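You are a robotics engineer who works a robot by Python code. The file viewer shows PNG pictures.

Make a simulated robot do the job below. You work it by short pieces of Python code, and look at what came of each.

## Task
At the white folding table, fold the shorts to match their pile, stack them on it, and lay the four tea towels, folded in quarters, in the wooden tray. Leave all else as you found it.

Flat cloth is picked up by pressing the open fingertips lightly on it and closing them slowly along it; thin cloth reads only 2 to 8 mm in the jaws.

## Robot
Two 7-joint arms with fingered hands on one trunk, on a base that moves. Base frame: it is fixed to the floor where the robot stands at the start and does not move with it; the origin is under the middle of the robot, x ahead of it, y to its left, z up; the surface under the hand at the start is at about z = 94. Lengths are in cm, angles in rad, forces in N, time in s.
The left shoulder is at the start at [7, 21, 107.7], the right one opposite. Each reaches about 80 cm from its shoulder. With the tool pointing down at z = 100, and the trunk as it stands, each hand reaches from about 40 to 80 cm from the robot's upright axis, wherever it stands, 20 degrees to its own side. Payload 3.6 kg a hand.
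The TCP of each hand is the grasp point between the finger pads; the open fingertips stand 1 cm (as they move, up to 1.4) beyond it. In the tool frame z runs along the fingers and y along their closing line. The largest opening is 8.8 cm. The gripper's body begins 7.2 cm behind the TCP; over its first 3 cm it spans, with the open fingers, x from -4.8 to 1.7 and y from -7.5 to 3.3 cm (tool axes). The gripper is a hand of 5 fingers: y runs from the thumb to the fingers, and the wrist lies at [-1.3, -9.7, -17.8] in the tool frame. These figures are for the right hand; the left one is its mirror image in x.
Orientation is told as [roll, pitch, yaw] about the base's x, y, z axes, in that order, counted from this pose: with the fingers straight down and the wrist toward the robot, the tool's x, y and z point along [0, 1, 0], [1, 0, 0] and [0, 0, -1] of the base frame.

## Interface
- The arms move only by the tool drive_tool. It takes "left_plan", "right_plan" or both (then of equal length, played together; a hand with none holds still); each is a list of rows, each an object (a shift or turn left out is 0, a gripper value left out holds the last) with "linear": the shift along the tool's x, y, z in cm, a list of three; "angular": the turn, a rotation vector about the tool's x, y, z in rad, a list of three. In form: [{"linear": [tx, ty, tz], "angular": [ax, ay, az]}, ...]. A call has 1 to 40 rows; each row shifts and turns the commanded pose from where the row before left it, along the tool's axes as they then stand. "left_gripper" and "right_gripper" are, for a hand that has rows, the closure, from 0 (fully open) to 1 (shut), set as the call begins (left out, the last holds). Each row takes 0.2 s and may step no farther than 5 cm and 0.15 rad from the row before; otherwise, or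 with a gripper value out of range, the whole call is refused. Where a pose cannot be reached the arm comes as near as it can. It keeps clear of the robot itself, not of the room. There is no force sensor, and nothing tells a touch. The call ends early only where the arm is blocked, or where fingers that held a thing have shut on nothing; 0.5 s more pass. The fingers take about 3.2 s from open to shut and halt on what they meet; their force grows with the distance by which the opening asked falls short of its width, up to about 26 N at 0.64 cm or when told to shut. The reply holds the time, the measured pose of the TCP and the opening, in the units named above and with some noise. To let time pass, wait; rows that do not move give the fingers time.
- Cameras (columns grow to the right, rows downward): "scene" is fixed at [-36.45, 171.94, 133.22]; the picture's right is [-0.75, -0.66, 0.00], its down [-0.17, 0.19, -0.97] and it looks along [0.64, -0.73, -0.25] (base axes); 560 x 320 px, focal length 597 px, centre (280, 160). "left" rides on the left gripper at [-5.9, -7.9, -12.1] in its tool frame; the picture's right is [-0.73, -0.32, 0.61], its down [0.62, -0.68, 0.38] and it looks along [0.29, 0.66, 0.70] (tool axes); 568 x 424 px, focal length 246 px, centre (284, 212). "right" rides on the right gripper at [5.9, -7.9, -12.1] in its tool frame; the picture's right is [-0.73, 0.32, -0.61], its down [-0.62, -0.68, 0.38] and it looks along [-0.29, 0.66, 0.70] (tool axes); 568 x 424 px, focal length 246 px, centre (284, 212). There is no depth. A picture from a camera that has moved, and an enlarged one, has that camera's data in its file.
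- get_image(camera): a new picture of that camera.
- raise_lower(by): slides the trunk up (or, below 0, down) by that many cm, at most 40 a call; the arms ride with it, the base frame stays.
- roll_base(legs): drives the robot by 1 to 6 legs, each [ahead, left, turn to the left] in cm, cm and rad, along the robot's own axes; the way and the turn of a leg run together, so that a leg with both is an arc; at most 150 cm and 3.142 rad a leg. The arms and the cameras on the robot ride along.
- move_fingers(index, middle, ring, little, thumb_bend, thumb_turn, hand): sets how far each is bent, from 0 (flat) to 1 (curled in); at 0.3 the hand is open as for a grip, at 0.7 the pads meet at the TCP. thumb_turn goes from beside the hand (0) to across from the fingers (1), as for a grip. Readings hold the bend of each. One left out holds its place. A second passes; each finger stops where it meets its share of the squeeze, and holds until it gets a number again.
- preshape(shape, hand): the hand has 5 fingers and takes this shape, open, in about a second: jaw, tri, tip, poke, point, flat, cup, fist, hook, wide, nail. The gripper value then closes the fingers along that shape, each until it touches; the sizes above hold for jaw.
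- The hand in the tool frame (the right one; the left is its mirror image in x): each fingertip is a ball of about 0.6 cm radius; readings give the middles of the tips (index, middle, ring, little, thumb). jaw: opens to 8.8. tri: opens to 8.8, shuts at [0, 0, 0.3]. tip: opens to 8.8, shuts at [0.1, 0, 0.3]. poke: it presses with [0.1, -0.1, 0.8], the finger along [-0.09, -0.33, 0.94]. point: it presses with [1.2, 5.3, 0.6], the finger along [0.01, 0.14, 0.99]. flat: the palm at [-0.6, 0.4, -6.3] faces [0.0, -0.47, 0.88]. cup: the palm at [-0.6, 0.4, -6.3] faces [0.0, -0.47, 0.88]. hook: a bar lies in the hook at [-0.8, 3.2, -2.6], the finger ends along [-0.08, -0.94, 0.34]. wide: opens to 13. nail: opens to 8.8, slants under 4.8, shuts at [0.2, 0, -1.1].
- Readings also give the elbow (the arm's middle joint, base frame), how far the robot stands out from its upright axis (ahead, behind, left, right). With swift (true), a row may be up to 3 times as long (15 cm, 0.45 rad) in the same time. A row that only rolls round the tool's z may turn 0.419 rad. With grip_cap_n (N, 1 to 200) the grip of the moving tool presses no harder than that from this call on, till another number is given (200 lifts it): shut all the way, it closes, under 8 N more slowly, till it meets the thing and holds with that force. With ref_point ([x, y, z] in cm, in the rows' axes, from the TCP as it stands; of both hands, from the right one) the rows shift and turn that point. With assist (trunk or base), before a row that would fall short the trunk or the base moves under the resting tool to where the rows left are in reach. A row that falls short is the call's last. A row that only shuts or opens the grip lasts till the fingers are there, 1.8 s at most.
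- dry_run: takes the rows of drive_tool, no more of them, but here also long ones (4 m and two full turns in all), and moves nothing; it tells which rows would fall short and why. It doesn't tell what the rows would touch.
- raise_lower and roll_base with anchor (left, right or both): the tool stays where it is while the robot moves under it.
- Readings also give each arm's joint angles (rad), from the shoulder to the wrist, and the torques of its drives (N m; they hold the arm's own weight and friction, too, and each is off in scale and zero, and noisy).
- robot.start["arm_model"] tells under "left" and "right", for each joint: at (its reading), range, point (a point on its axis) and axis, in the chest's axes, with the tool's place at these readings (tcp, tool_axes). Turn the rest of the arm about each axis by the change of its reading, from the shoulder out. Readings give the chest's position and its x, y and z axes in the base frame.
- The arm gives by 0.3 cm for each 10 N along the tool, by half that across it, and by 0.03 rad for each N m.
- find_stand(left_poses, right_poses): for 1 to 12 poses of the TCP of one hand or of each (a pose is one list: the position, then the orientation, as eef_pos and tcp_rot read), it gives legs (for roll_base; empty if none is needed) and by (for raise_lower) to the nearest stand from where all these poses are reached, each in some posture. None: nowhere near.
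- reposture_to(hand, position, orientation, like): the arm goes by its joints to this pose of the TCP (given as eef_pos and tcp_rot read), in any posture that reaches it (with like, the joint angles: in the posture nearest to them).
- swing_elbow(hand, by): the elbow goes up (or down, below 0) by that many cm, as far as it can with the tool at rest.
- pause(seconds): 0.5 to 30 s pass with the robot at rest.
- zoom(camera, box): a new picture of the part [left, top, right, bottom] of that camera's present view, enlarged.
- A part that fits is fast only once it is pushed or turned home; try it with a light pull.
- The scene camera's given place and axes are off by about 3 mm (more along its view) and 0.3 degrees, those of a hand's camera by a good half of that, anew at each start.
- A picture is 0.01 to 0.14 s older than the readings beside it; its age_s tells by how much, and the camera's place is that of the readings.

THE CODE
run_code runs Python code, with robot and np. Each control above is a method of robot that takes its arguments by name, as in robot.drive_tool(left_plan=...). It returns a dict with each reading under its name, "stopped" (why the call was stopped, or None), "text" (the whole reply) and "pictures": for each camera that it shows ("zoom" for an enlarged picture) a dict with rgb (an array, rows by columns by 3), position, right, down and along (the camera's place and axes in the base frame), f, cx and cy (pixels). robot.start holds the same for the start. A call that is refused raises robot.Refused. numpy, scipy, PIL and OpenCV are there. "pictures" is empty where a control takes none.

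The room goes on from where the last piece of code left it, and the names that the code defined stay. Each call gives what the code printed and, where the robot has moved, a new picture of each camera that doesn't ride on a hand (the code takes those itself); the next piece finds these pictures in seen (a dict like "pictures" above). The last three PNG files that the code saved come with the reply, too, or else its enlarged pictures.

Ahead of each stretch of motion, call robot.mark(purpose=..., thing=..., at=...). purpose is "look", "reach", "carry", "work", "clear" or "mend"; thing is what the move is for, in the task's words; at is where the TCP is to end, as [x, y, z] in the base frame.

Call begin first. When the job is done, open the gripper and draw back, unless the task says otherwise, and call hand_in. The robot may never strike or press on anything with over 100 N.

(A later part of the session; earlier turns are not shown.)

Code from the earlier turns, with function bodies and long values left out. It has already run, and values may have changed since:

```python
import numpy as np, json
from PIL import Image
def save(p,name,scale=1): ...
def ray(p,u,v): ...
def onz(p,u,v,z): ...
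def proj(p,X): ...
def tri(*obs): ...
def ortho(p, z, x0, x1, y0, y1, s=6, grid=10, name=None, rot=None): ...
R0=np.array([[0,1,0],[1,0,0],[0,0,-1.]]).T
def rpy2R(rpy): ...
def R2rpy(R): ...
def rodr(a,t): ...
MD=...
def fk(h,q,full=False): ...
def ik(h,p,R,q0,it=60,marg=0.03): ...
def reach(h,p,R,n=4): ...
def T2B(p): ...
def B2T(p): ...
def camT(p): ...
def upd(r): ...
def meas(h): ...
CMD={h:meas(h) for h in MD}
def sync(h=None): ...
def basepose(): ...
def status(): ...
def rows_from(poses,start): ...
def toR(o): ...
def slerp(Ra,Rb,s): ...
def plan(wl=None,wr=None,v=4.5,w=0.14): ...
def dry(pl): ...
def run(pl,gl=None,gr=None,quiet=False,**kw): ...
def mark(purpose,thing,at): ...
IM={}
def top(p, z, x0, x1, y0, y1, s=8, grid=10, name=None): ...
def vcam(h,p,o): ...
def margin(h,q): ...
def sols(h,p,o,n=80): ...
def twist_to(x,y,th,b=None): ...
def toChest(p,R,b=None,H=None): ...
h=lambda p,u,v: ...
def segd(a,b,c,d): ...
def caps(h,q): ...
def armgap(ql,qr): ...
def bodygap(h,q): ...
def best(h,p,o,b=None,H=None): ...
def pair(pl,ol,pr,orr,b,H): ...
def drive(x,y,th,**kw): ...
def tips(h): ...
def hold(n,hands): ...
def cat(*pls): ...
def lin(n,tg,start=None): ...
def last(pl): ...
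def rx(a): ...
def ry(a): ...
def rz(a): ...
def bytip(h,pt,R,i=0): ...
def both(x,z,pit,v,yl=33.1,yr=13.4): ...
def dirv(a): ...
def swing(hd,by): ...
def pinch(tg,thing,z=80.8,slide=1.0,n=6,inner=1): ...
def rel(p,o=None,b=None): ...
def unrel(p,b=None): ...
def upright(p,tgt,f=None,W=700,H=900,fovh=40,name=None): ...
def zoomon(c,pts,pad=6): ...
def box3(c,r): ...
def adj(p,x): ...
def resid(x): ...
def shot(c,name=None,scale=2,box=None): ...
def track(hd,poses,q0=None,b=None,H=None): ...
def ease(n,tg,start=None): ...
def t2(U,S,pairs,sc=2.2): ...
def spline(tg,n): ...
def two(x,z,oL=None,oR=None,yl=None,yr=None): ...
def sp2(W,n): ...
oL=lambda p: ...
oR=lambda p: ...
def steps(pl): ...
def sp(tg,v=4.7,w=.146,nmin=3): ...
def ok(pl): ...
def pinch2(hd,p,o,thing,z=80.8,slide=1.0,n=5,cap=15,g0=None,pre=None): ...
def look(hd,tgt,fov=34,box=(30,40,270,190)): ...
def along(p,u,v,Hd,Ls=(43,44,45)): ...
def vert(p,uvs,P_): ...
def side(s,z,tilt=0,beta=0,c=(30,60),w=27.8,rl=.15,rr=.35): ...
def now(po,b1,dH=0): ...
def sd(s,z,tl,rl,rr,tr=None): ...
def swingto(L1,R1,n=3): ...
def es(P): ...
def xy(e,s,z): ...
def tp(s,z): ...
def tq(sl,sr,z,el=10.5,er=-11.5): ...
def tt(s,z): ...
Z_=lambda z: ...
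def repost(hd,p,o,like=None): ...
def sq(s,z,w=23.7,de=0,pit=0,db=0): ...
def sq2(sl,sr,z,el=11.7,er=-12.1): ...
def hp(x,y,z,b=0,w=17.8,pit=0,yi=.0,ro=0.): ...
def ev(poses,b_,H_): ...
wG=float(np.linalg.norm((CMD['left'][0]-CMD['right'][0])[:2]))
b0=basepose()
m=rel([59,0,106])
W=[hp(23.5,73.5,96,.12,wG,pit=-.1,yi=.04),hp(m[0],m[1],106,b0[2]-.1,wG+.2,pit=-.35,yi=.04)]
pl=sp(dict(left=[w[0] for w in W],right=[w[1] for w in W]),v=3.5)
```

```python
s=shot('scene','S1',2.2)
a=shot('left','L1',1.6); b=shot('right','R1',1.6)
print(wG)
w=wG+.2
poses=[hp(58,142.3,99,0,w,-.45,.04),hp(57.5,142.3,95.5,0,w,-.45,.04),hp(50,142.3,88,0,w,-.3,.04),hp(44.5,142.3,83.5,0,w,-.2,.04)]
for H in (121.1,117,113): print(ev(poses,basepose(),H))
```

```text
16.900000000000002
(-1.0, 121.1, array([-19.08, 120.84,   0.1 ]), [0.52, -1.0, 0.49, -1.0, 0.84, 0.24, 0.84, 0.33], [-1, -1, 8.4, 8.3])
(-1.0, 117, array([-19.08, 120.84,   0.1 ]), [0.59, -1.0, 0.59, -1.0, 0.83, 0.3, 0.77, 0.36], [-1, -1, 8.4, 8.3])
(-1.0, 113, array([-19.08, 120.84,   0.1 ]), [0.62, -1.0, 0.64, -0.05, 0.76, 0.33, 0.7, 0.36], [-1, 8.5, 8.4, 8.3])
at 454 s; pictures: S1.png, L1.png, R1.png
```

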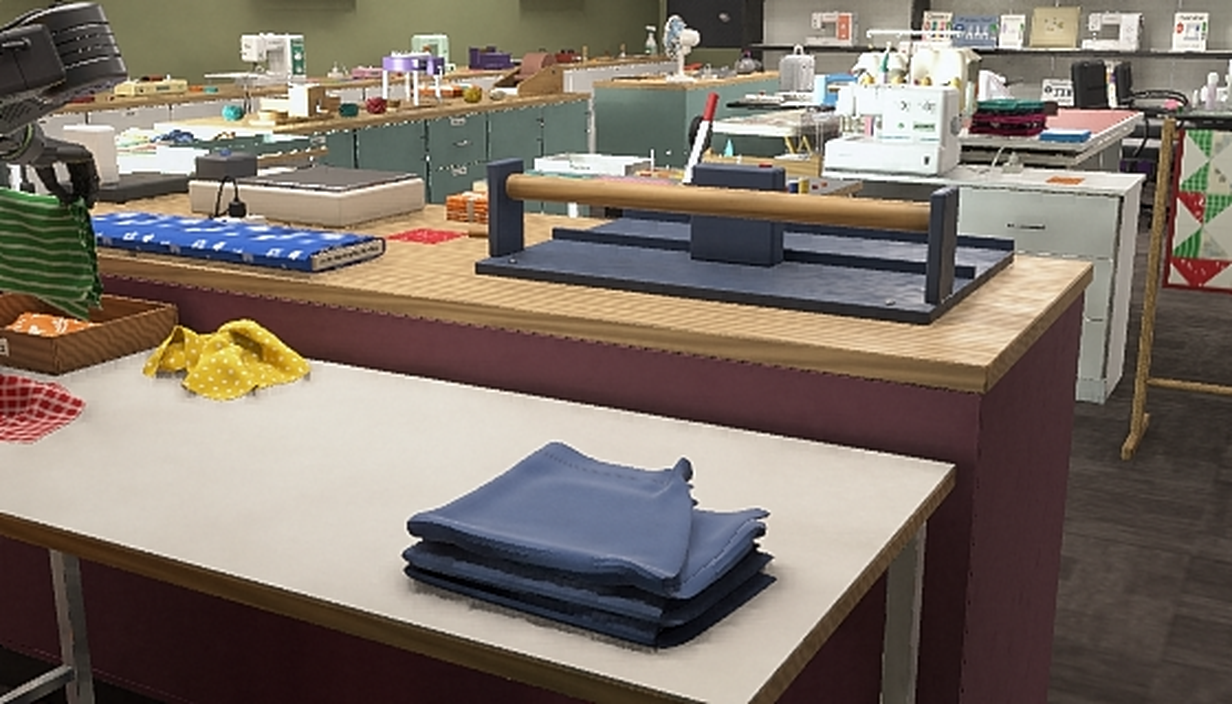

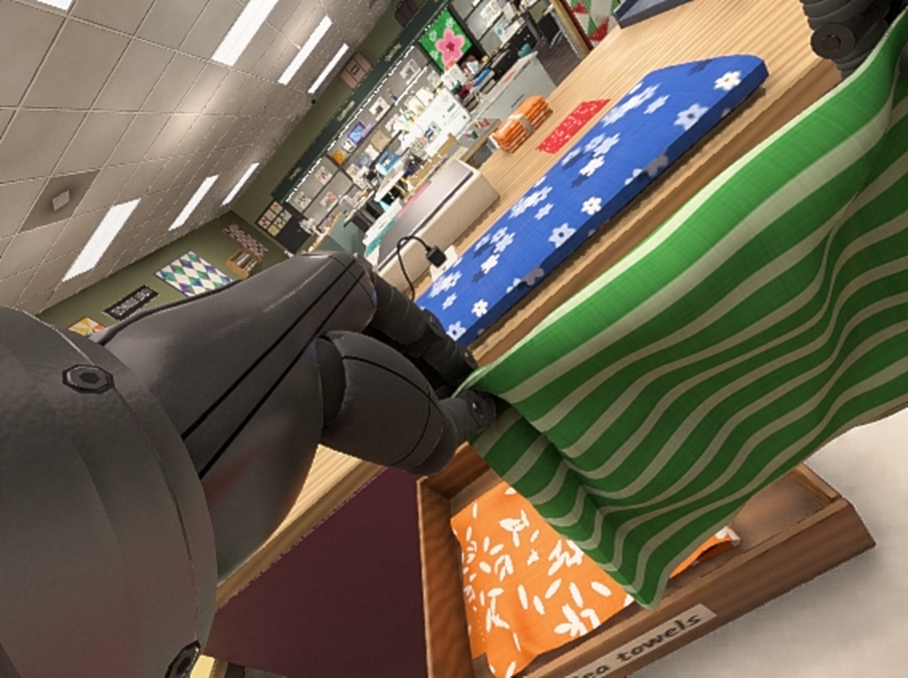

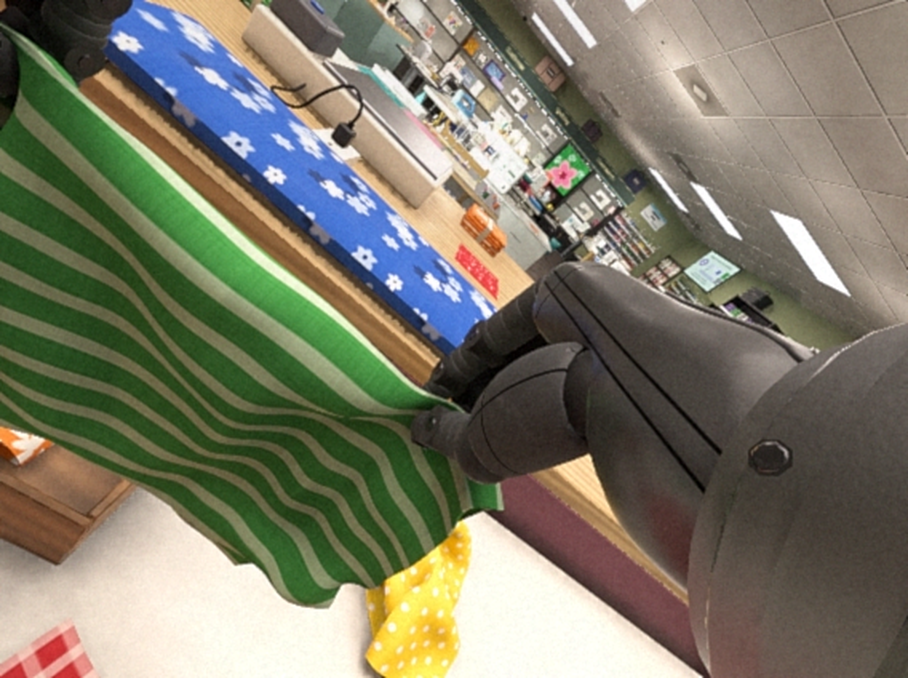

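```python
for b_ in [(-14,121,.1),(-12,122,.05),(-12,121,.15),(-14,123,0.05),(-19,127,.1)]:
    for H in (121.1,115): print(ev(poses,np.array(b_),H))
```

```text
(0.3, 121.1, array([-14. , 121. ,   0.1]), [0.85, 0.33, 0.91, 0.31, 0.86, 0.36, 0.81, 0.3], [8.4, 8.5, 8.4, 8.3])
(0.23, 115, array([-14. , 121. ,   0.1]), [0.76, 0.35, 0.8, 0.35, 0.74, 0.31, 0.7, 0.23], [8.4, 8.4, 8.4, 8.3])
(0.26, 121.1, array([-12.  , 122.  ,   0.05]), [0.85, 0.33, 0.91, 0.32, 0.83, 0.32, 0.79, 0.26], [8.5, 8.5, 8.4, 8.3])
(0.2, 115, array([-12.  , 122.  ,   0.05]), [0.74, 0.35, 0.8, 0.35, 0.74, 0.27, 0.69, 0.2], [8.5, 8.5, 8.4, 8.3])
(0.2, 121.1, array([-12.  , 121.  ,   0.15]), [0.84, 0.36, 0.92, 0.37, 0.86, 0.26, 0.82, 0.2], [8.5, 8.5, 8.4, 8.3])
(0.15, 115, array([-12.  , 121.  ,   0.15]), [0.74, 0.34, 0.79, 0.33, 0.75, 0.21, 0.71, 0.15], [8.4, 8.4, 8.4, 8.3])
(0.3, 121.1, array([-14.  , 123.  ,   0.05]), [0.84, 0.31, 0.92, 0.3, 0.85, 0.36, 0.8, 0.32], [8.5, 8.5, 8.4, 8.3])
(0.26, 115, array([-14.  , 123.  ,   0.05]), [0.73, 0.33, 0.79, 0.34, 0.74, 0.33, 0.69, 0.26], [8.4, 8.5, 8.4, 8.3])
(0.37, 121.1, array([-19. , 127. ,   0.1]), [0.61, 0.39, 0.58, 0.37, 0.81, 0.49, 0.78, 0.45], [8.4, 8.4, 8.4, 8.3])
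(0.38, 115, array([-19. , 127. ,   0.1]), [0.69, 0.42, 0.7, 0.43, 0.71, 0.47, 0.69, 0.38], [8.4, 8.5, 8.4, 8.3])
at 454 s; pictures: none, as the robot has not moved
```

```python
L1_,R1_=hp(59,142.3,100,0,w,-.45,.04)
mark('carry','green tea towel',L1_[0])
drive(-14,122,.08)
La,Ra=hp(52,135.5,104.5,0,w,-.4,.04)
pl=sp({'left':[La,L1_],'right':[Ra,R1_]},v=2.6)
print(len(pl['left']),ok(pl))
if ok(pl): run(pl)
robot.pause(seconds=.5)
a=shot('left','L1',1.6); b=shot('right','R1',1.6); s=shot('scene','S1',4,[0,50,140,190])
```

```text
t 456.3 stopped None base [-13.77 122.     0.08] H 121.13 out [63.0, 27.0, 44.0, 42.0]
  left [ 44.92 134.88 106.07] [ 0.   -0.35 -0.07] w 0.28 err [0. 0. 0.] q [ 1.86  0.63 -1.98  1.93  0.64 -1.01  1.57] elb [ 15.46 161.38 127.7 ]
  right [ 44.62 117.81 106.12] [-0.   -0.35  0.02] w 0.0 err [0. 0. 0.] q [ 1.86  0.58 -1.96  1.99  0.65 -1.28  1.74] elb [ 22.04  89.15 127.9 ]
12 rows: every row is in reach
left fingertips at the last pose, as now bent (base frame): [[176.1, 70.4, 100.1], [177.3, 70.9, 100.1], [178.7, 71.9, 100.0], [179.9, 72.4, 101.0], [176.1, 71.6, 100.1]]
right fingertips at the last pose, as now bent (base frame): [[160.4, 67.3, 99.9], [159.1, 67.2, 99.6], [157.5, 67.3, 99.8], [156.3, 67.4, 100.9], [159.8, 68.3, 99.5]]
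12 True
12 rows: every row is in reach
left fingertips at the last pose, as now bent (base frame): [[176.1, 70.4, 100.1], [177.3, 70.9, 100.1], [178.7, 71.9, 100.0], [179.9, 72.4, 101.0], [176.1, 71.6, 100.1]]
right fingertips at the last pose, as now bent (base frame): [[160.4, 67.3, 99.9], [159.1, 67.2, 99.6], [157.5, 67.3, 99.8], [156.3, 67.4, 100.9], [159.8, 68.3, 99.5]]
t 459.5 stopped None base [-13.77 122.     0.08] H 121.18 out [78.0, 27.0, 45.0, 27.0]
  left [ 59.01 151.   100.  ] [-0.   -0.45 -0.04] w 0.28 err [0.01 0.15 0.  ] q [ 1.65  0.64 -2.03  1.21  0.58 -0.38  1.37] elb [ 16.16 161.74 121.9 ]
  right [ 59.09 133.99  99.95] [ 0.   -0.44  0.04] w 0.0 err [ 0.09  0.24 -0.05] q [ 1.51 -0.1  -1.85  0.81  0.57 -0.91  1.51] elb [ 24.17 109.87 118.6 ]
at 461 s; pictures: scene, L1.png, R1.png
```

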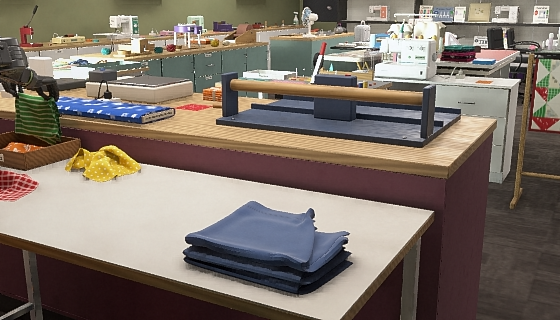

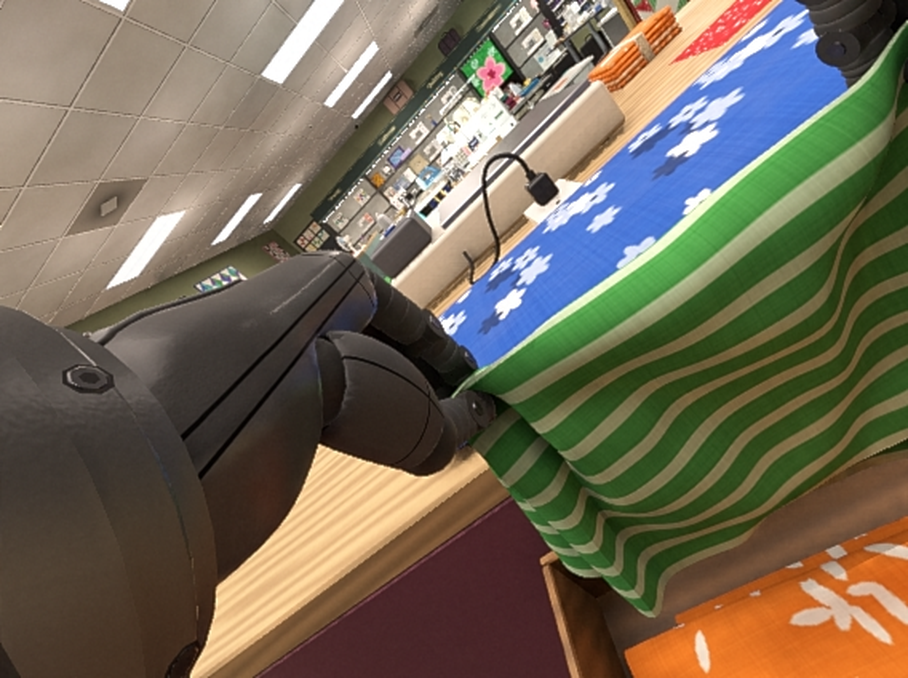

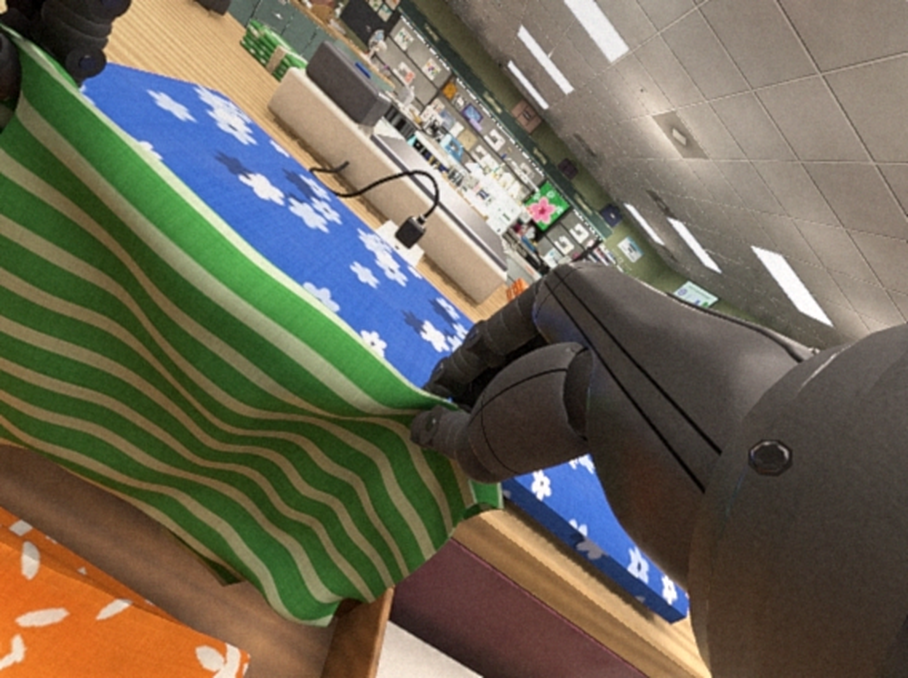

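```python
s=shot('scene','S1',1.6,[0,80,100,185])
a=shot('left','L1',1.6,[300,260,568,424]); b=shot('right','R1',1.6,[0,260,300,424])
```

```text
at 461 s; pictures: S1.png, L1.png, R1.png
```

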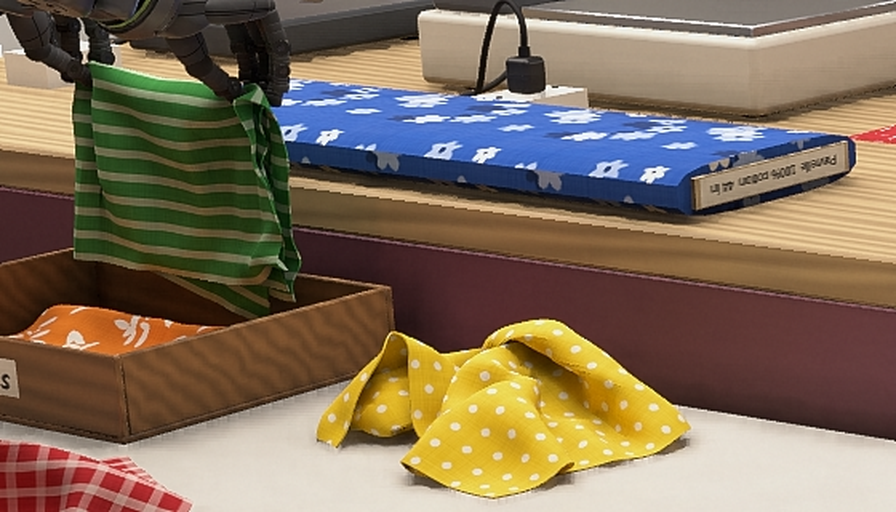

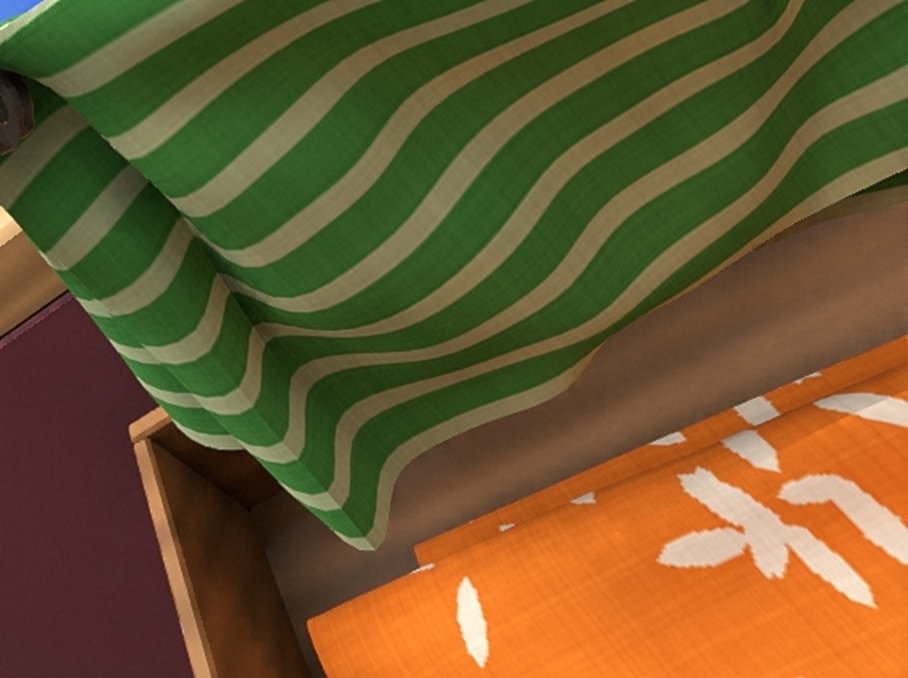

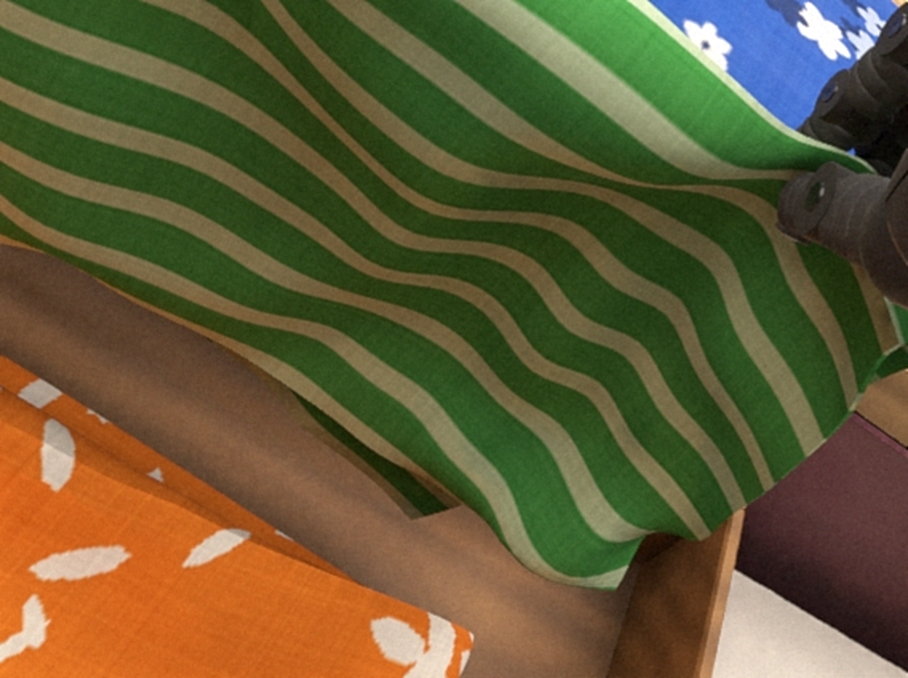

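```python
W_=[hp(58.6,142.3,97.2,0,w,-.43,.04),hp(56.6,142.3,94.3,0,w,-.4,.04),hp(53,142.3,90.8,0,w,-.34,.04)]
pl=sp({'left':[x[0] for x in W_],'right':[x[1] for x in W_]},v=1.5)
mark('carry','green tea towel',W_[-1][0][0])
def okq(pl):
    import io,contextlib
    with contextlib.redirect_stdout(io.StringIO()): t=dry(pl)['text']
    if 'short' in t: print(t[:500])
    return 'short' not in t
if okq(pl): run(pl)
s=shot('scene','S1',1.6,[0,80,100,185])
a=shot('left','L1',1.6); b=shot('right','R1',1.6)
```

```text
t 464.9 stopped None base [-13.77 122.     0.08] H 121.12 out [72.0, 27.0, 47.0, 27.0]
  left [ 53.02 150.88  90.84] [-0.   -0.33 -0.04] w 0.28 err [0.02 0.03 0.04] q [ 1.47  0.74 -1.96  1.37  0.41 -0.47  1.44] elb [ 14.07 163.93 117.6 ]
  right [ 53.12 133.79  90.79] [ 0.   -0.34  0.04] w 0.0 err [ 0.12  0.04 -0.01] q [ 1.24 -0.02 -1.61  1.    0.29 -1.06  1.48] elb [ 23.19 107.22 111.1 ]
at 465 s; pictures: scene, S1.png, L1.png, R1.png
```

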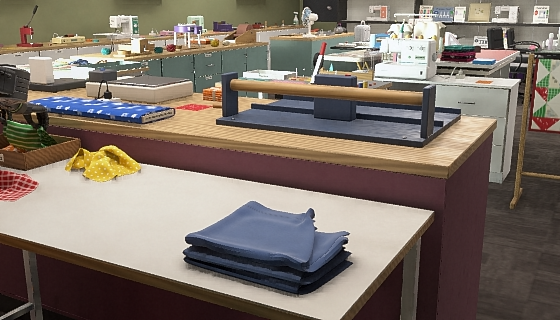

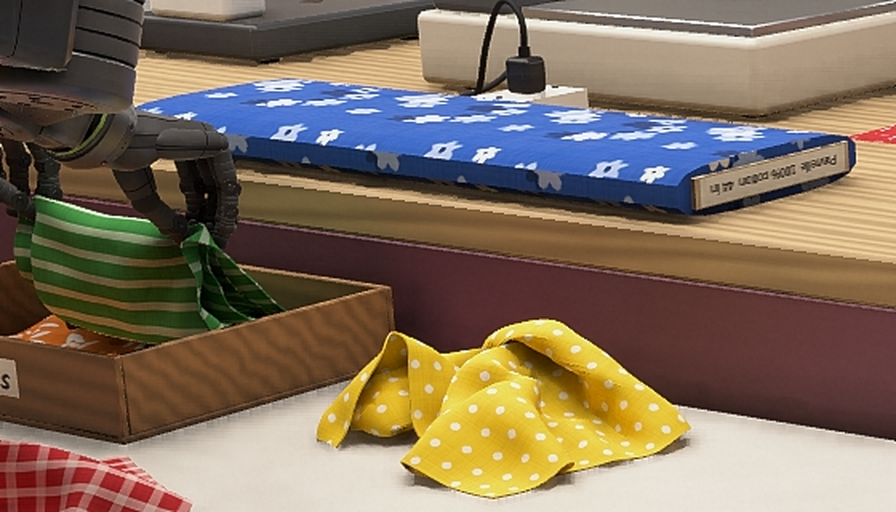

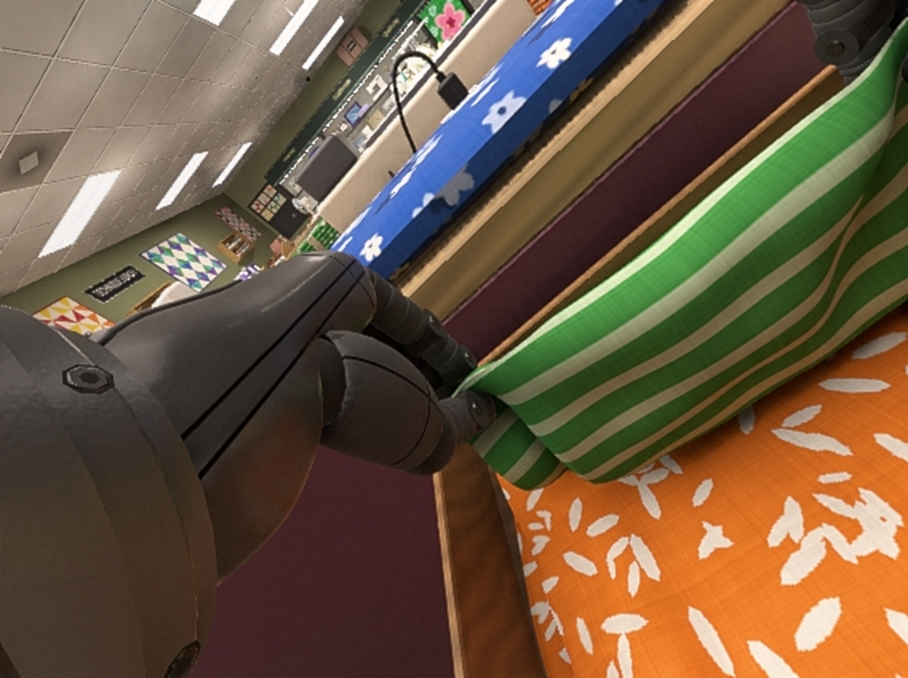

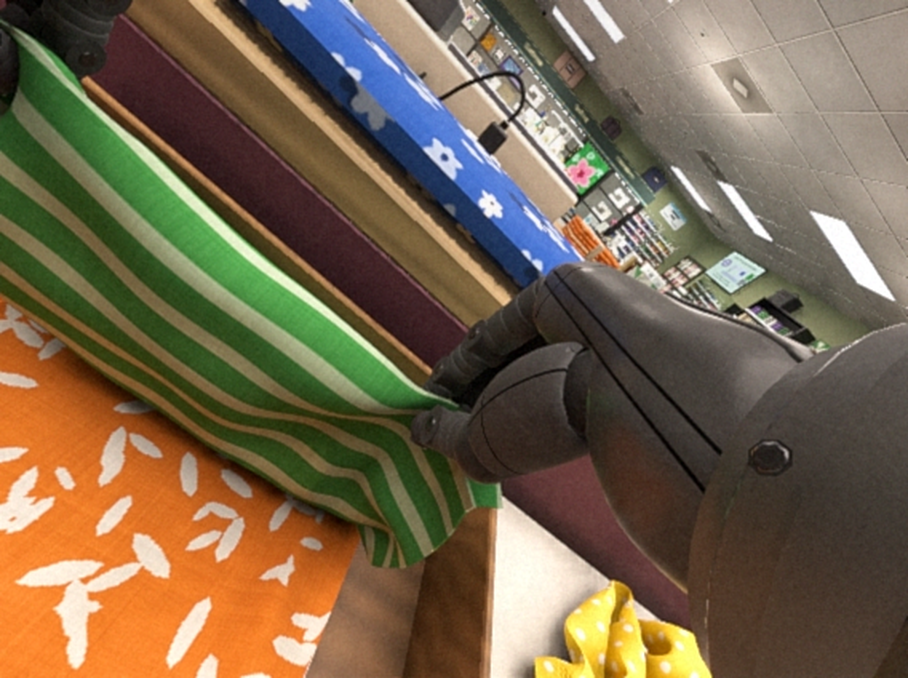

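```python
W_=[hp(48.6,142.2,86.8,0,w,-.27,.04),hp(44.7,142.1,83.6,0,w,-.2,.04)]
pl=sp({'left':[x[0] for x in W_],'right':[x[1] for x in W_]},v=1.6)
mark('carry','green tea towel',W_[-1][0][0])
if okq(pl): run(pl)
s=shot('scene','S1',1.6,[0,80,100,185])
a=shot('left','L1',1.6); b=shot('right','R1',1.6)
```

```text
t 467.5 stopped None base [-13.77 122.     0.08] H 121.07 out [64.0, 27.0, 50.0, 27.0]
  left [ 44.76 150.69  83.67] [ 0.   -0.2  -0.04] w 0.28 err [0.06 0.04 0.07] q [ 1.36  0.84 -1.98  1.57  0.32 -0.56  1.5 ] elb [ 11.21 166.29 115.2 ]
  right [ 44.8  133.57  83.56] [-0.   -0.2   0.04] w 0.0 err [ 0.1   0.02 -0.04] q [ 1.12  0.04 -1.66  1.22  0.28 -1.19  1.57] elb [ 22.04 105.22 107.4 ]
at 467 s; pictures: scene, S1.png, L1.png, R1.png
```

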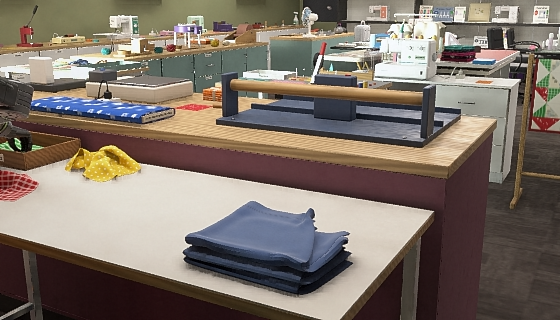

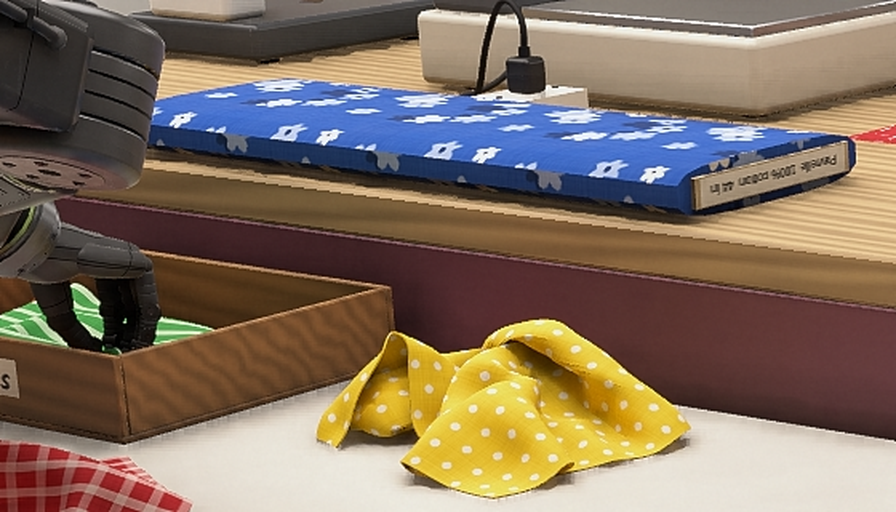

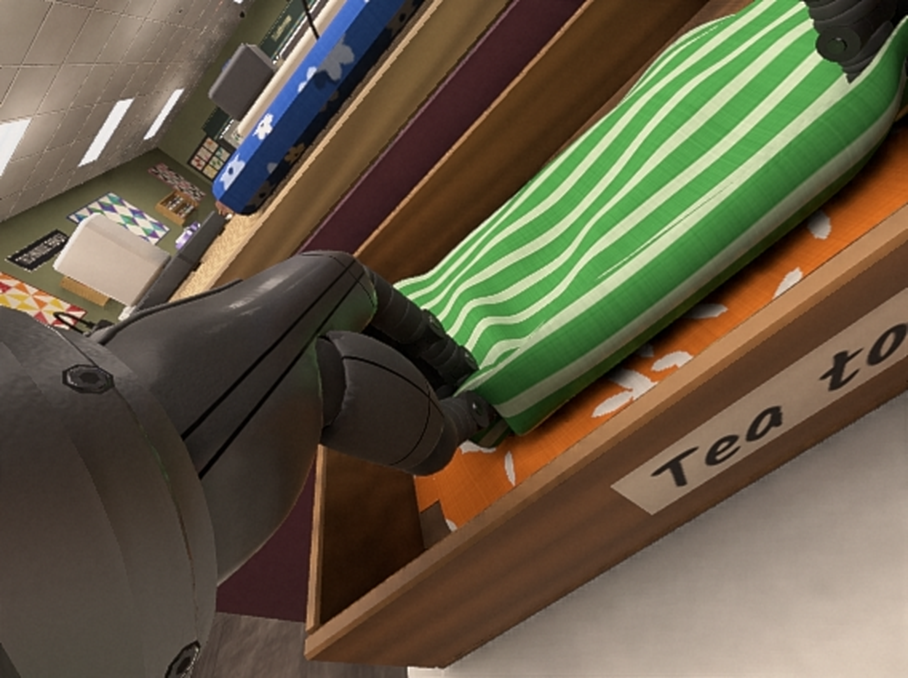

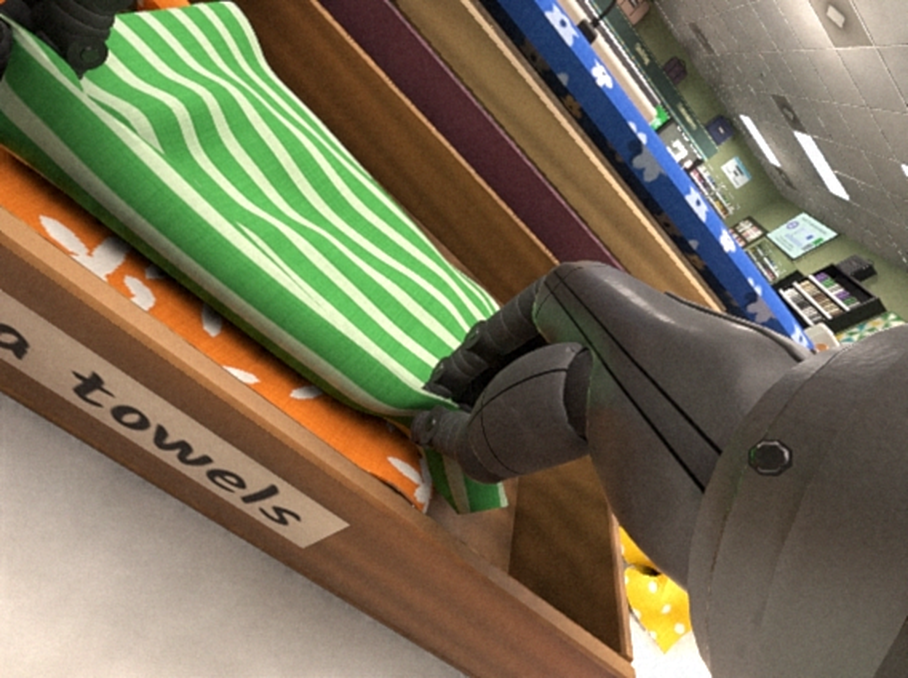

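```python
mark('clear','green tea towel',CMD['left'][0]+[-.5,0,4])
pl=cat(hold(4,['left','right']))
p2=lin(4,{h:(CMD[h][0]+[-.4,0,4.2],None) for h in MD},last(pl))
run(cat(pl,p2),gl=.72,gr=.72)
s=shot('scene','S1',1.6,[0,80,100,185])
a=shot('left','L1',1.6); b=shot('right','R1',1.6)
```

```text
t 470.2 stopped None base [-13.77 122.     0.08] H 121.15 out [65.0, 27.0, 51.0, 27.0]
  left [ 44.32 150.7   87.81] [ 0.   -0.2  -0.04] w 2.66 err [0.02 0.05 0.01] q [ 1.49  0.89 -2.03  1.68  0.42 -0.61  1.45] elb [ 10.61 167.34 118.1 ]
  right [ 44.37 133.57  87.76] [-0.   -0.2   0.04] w 2.62 err [ 0.07  0.02 -0.04] q [ 1.17  0.08 -1.61  1.34  0.33 -1.29  1.53] elb [ 22.83 104.13 109.  ]
at 470 s; pictures: scene, S1.png, L1.png, R1.png
```

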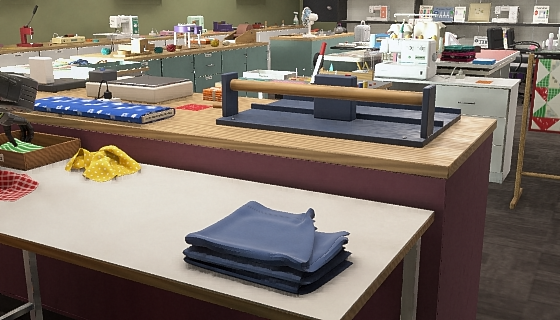

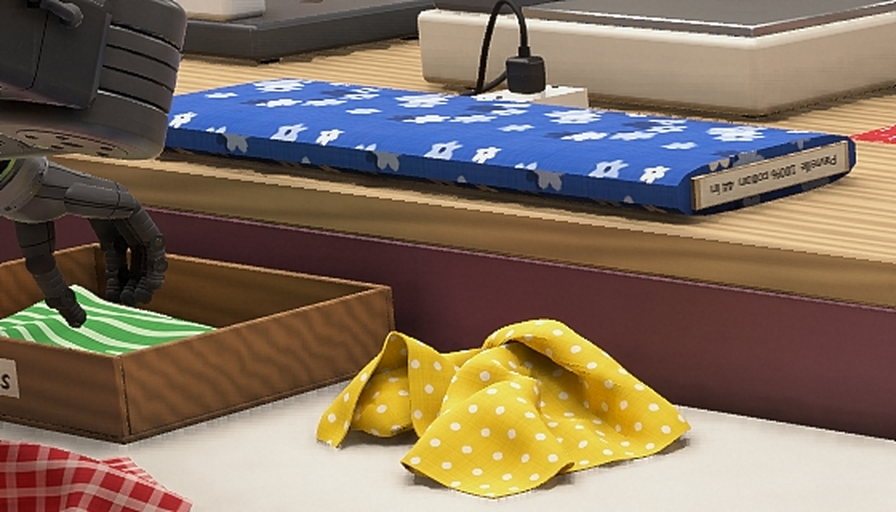

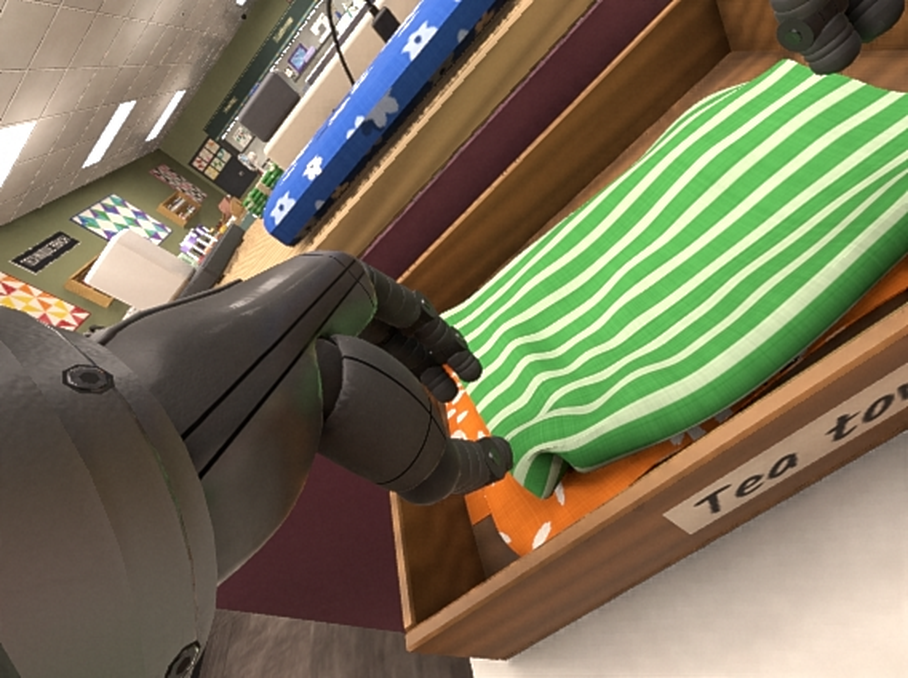

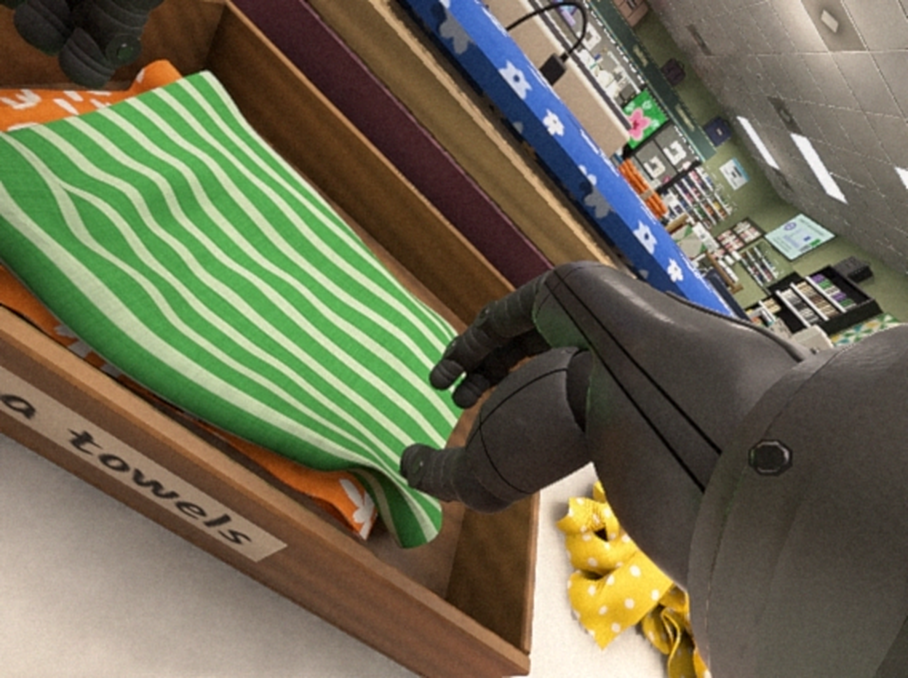

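```python
tg={'left':[([42.5,150,96],rpy2R([0,-.1,0])),([39,146,106],rpy2R([0,0.05,0]))],'right':[([42.5,131,96],rpy2R([0,-.1,0])),([39,120,106],rpy2R([0,0.05,0.05]))]}
mark('clear','green tea towel',[39,146,106])
pl=sp(tg,v=3.5)
if okq(pl): run(pl,gl=.4,gr=.4)
a=shot('left','L1',1.6); b=shot('right','R1',1.6)
i1=top(a,81.5,35,66,120,162,s=14,grid=5); i2=top(b,81.5,35,66,120,162,s=14,grid=5)
Image.fromarray(np.hstack([i1,i2])).save('T1.png')
```

```text
t 473.0 stopped None base [-13.77 122.     0.08] H 121.11 out [61.0, 27.0, 51.0, 41.0]
  left [ 39.05 145.99 106.07] [0.   0.05 0.  ] w 5.14 err [ 0.05 -0.01  0.07] q [ 2.03  0.89 -2.04  1.93  1.28 -1.04  1.06] elb [  9.24 167.12 129.4 ]
  right [ 39.08 119.98 105.98] [0.   0.05 0.05] w 5.08 err [ 0.08 -0.02 -0.02] q [ 1.96  0.52 -1.93  1.92  1.23 -1.22  1.52] elb [ 21.89  90.82 130.9 ]
at 473 s; pictures: scene, L1.png, R1.png, T1.png
```

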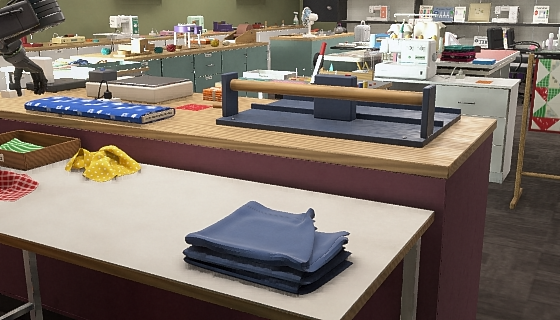

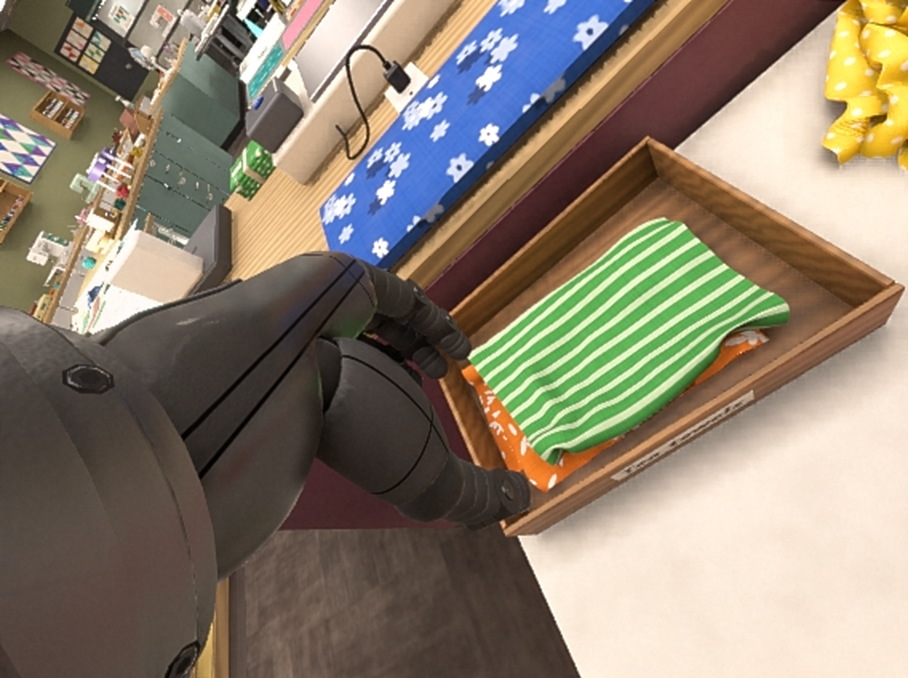

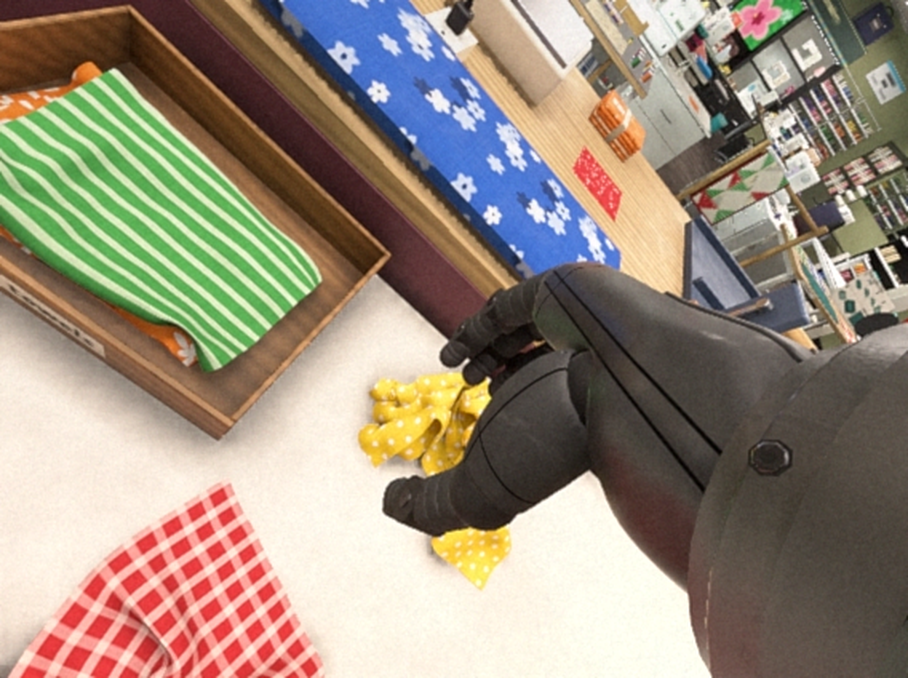

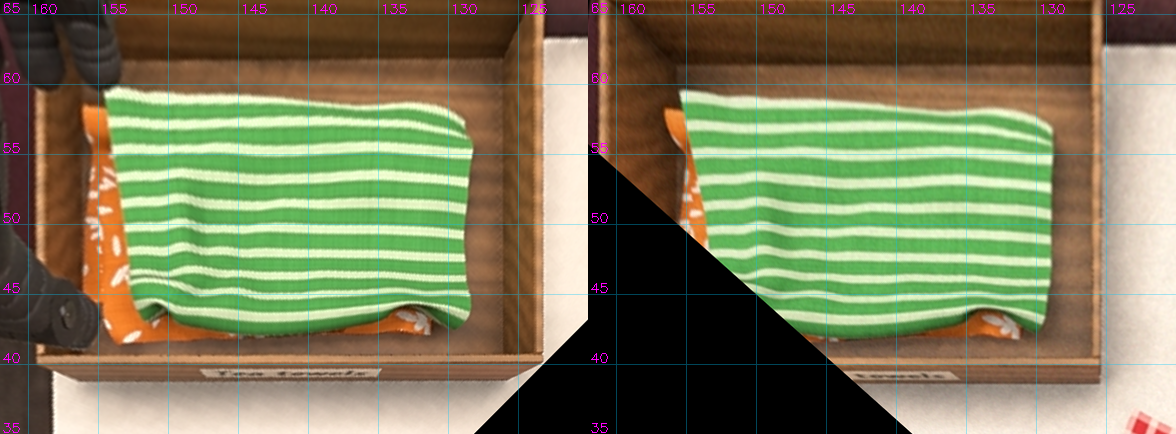

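```python
a=shot('left','L1',1.6,[380,115,510,240]); b=shot('right','R1',1.6,[90,130,230,260]); s=shot('scene','S1',1.6,[0,115,85,175])
```

```text
at 473 s; pictures: L1.png, R1.png, S1.png
```

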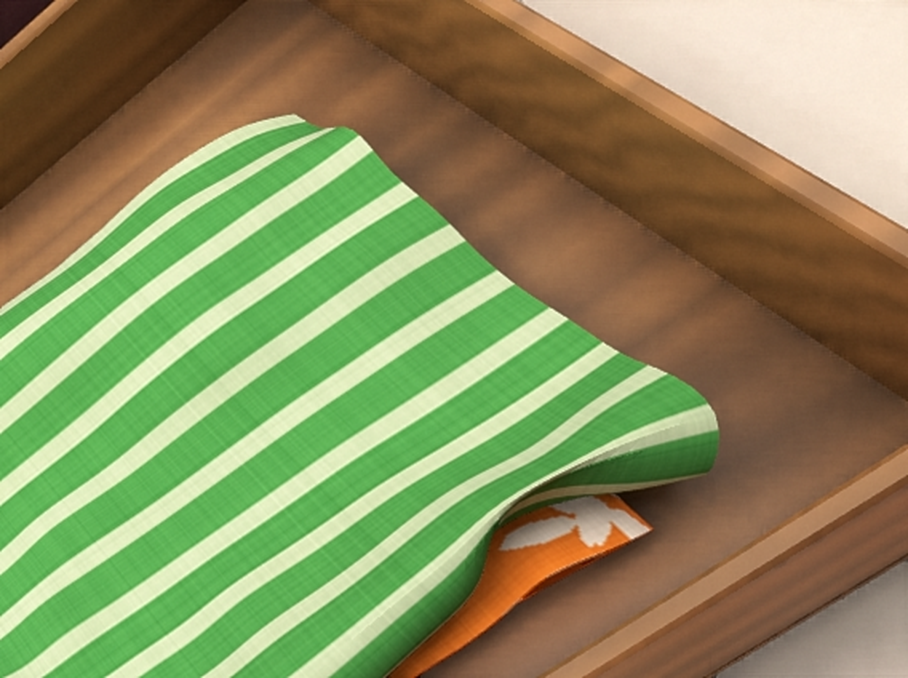

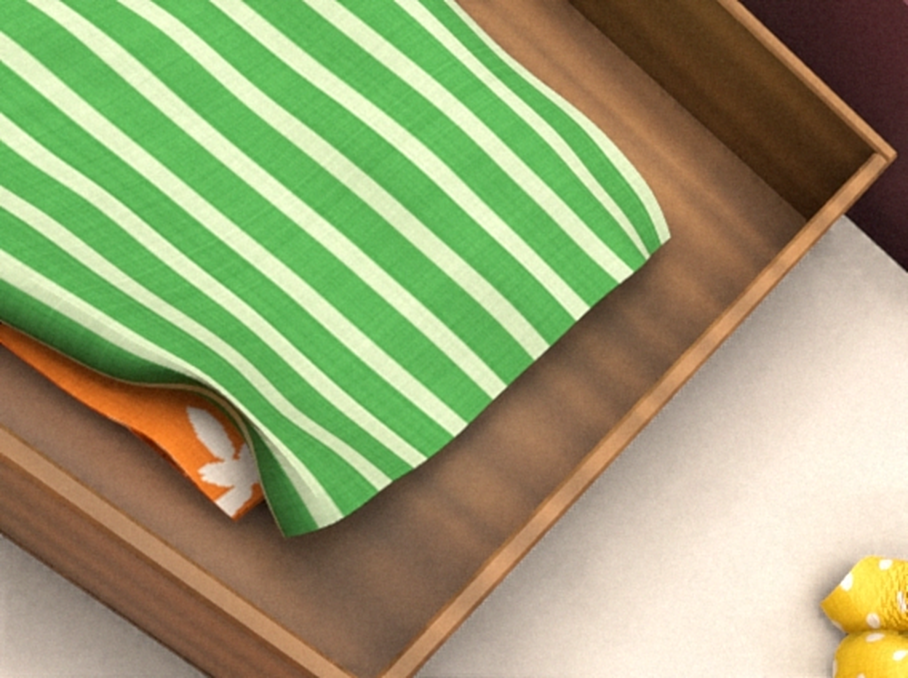

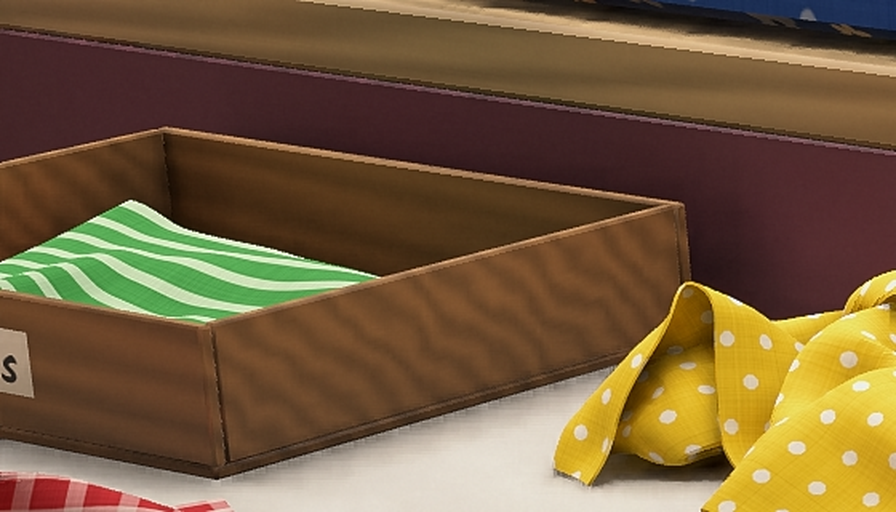

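```python
import linecache
def sqp(c,b,s,z,w=24.2,pl=0,pr=None,tl=0,de=0):
    pr=pl if pr is None else pr
    ex=dirv(b); m=np.r_[c[0],c[1],z]+dirv(b+np.pi/2)*s+ex*de
    return (m+ex*w/2,rz(b)@rx(tl)@rz(-.08)@ry(pl)@R0),(m-ex*w/2,rz(b)@rx(tl)@rz(.05)@ry(pr)@R0)
A_=np.array([17,103.5]);B_=np.array([36.6,122.6]); th=np.arctan2(*(B_-A_)[::-1])
pin=[sqp((A_+B_)/2,th,1.4,80.8,21.5),sqp((A_+B_)/2,th,1.4,95,21.5,-.15)]
for b_ in [(-30,99,.25),(-30,95,.1),(-30,88,0),(-30,100,0),(-33,100,0.1),(-28,92,0)]:
    print(ev(pin,np.array(b_),121))
print()
for H in (121,132,138):
  for (cx,cy) in ((58,-6),(62,-6)):
    c=(cx,cy)
    ps=[sqp(c,.44,0,130,pl=-.6,pr=-.7),sqp(c,.44,7,122.3,pl=-.5,pr=-.6),sqp(c,.44,30,103.3,pl=-.25),sqp(c,.44,1.6,82)]
    print(c,ev(ps,np.array([0,0,0.]),H))
```

```text
(0.23, 121, array([-30.  ,  99.  ,   0.25]), [0.4, 0.64, 0.23, 0.4], [6.9, 5.0])
(0.21, 121, array([-30. ,  95. ,   0.1]), [0.47, 0.63, 0.21, 0.61], [6.9, 5.0])
(0.28, 121, array([-30,  88,   0]), [0.52, 0.34, 0.28, 0.44], [6.9, 5.0])
(0.11, 121, array([-30, 100,   0]), [0.37, 0.62, 0.11, 0.6], [6.9, 5.0])
(0.22, 121, array([-33. , 100. ,   0.1]), [0.46, 0.61, 0.22, 0.62], [6.9, 5.0])
(0.17, 121, array([-28,  92,   0]), [0.44, 0.5, 0.17, 0.55], [6.9, 5.0])

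(58, -6) (-1.0, 121, array([0., 0., 0.]), [0.07, 0.18, 0.07, 0.03, 0.16, 0.08, -1.0, 0.56], [3.1, 4.4, 6.1, -1])
(62, -6) (-1.0, 121, array([0., 0., 0.]), [0.19, 0.31, 0.11, 0.17, 0.24, 0.08, -1.0, 0.62], [3.1, 4.4, 6.1, -1])
(58, -6) (-1.0, 132, array([0., 0., 0.]), [0.07, -1.0, 0.07, -1.0, 0.22, 0.08, -1.0, 0.76], [-1, -1, 6.1, -1])
(62, -6) (-1.0, 132, array([0., 0., 0.]), [0.14, 0.16, 0.09, 0.09, 0.3, 0.09, -1.0, 0.78], [3.1, 4.4, 6.1, -1])
(58, -6) (-1.0, 138, array([0., 0., 0.]), [0.05, -1.0, 0.05, -1.0, 0.26, 0.08, -1.0, 0.87], [-1, -1, 6.1, -1])
(62, -6) (-1.0, 138, array([0., 0., 0.]), [0.13, 0.14, 0.09, 0.12, 0.35, 0.11, -1.0, 0.89], [3.1, 4.4, 6.1, -1])
at 473 s; pictures: none, as the robot has not moved
```

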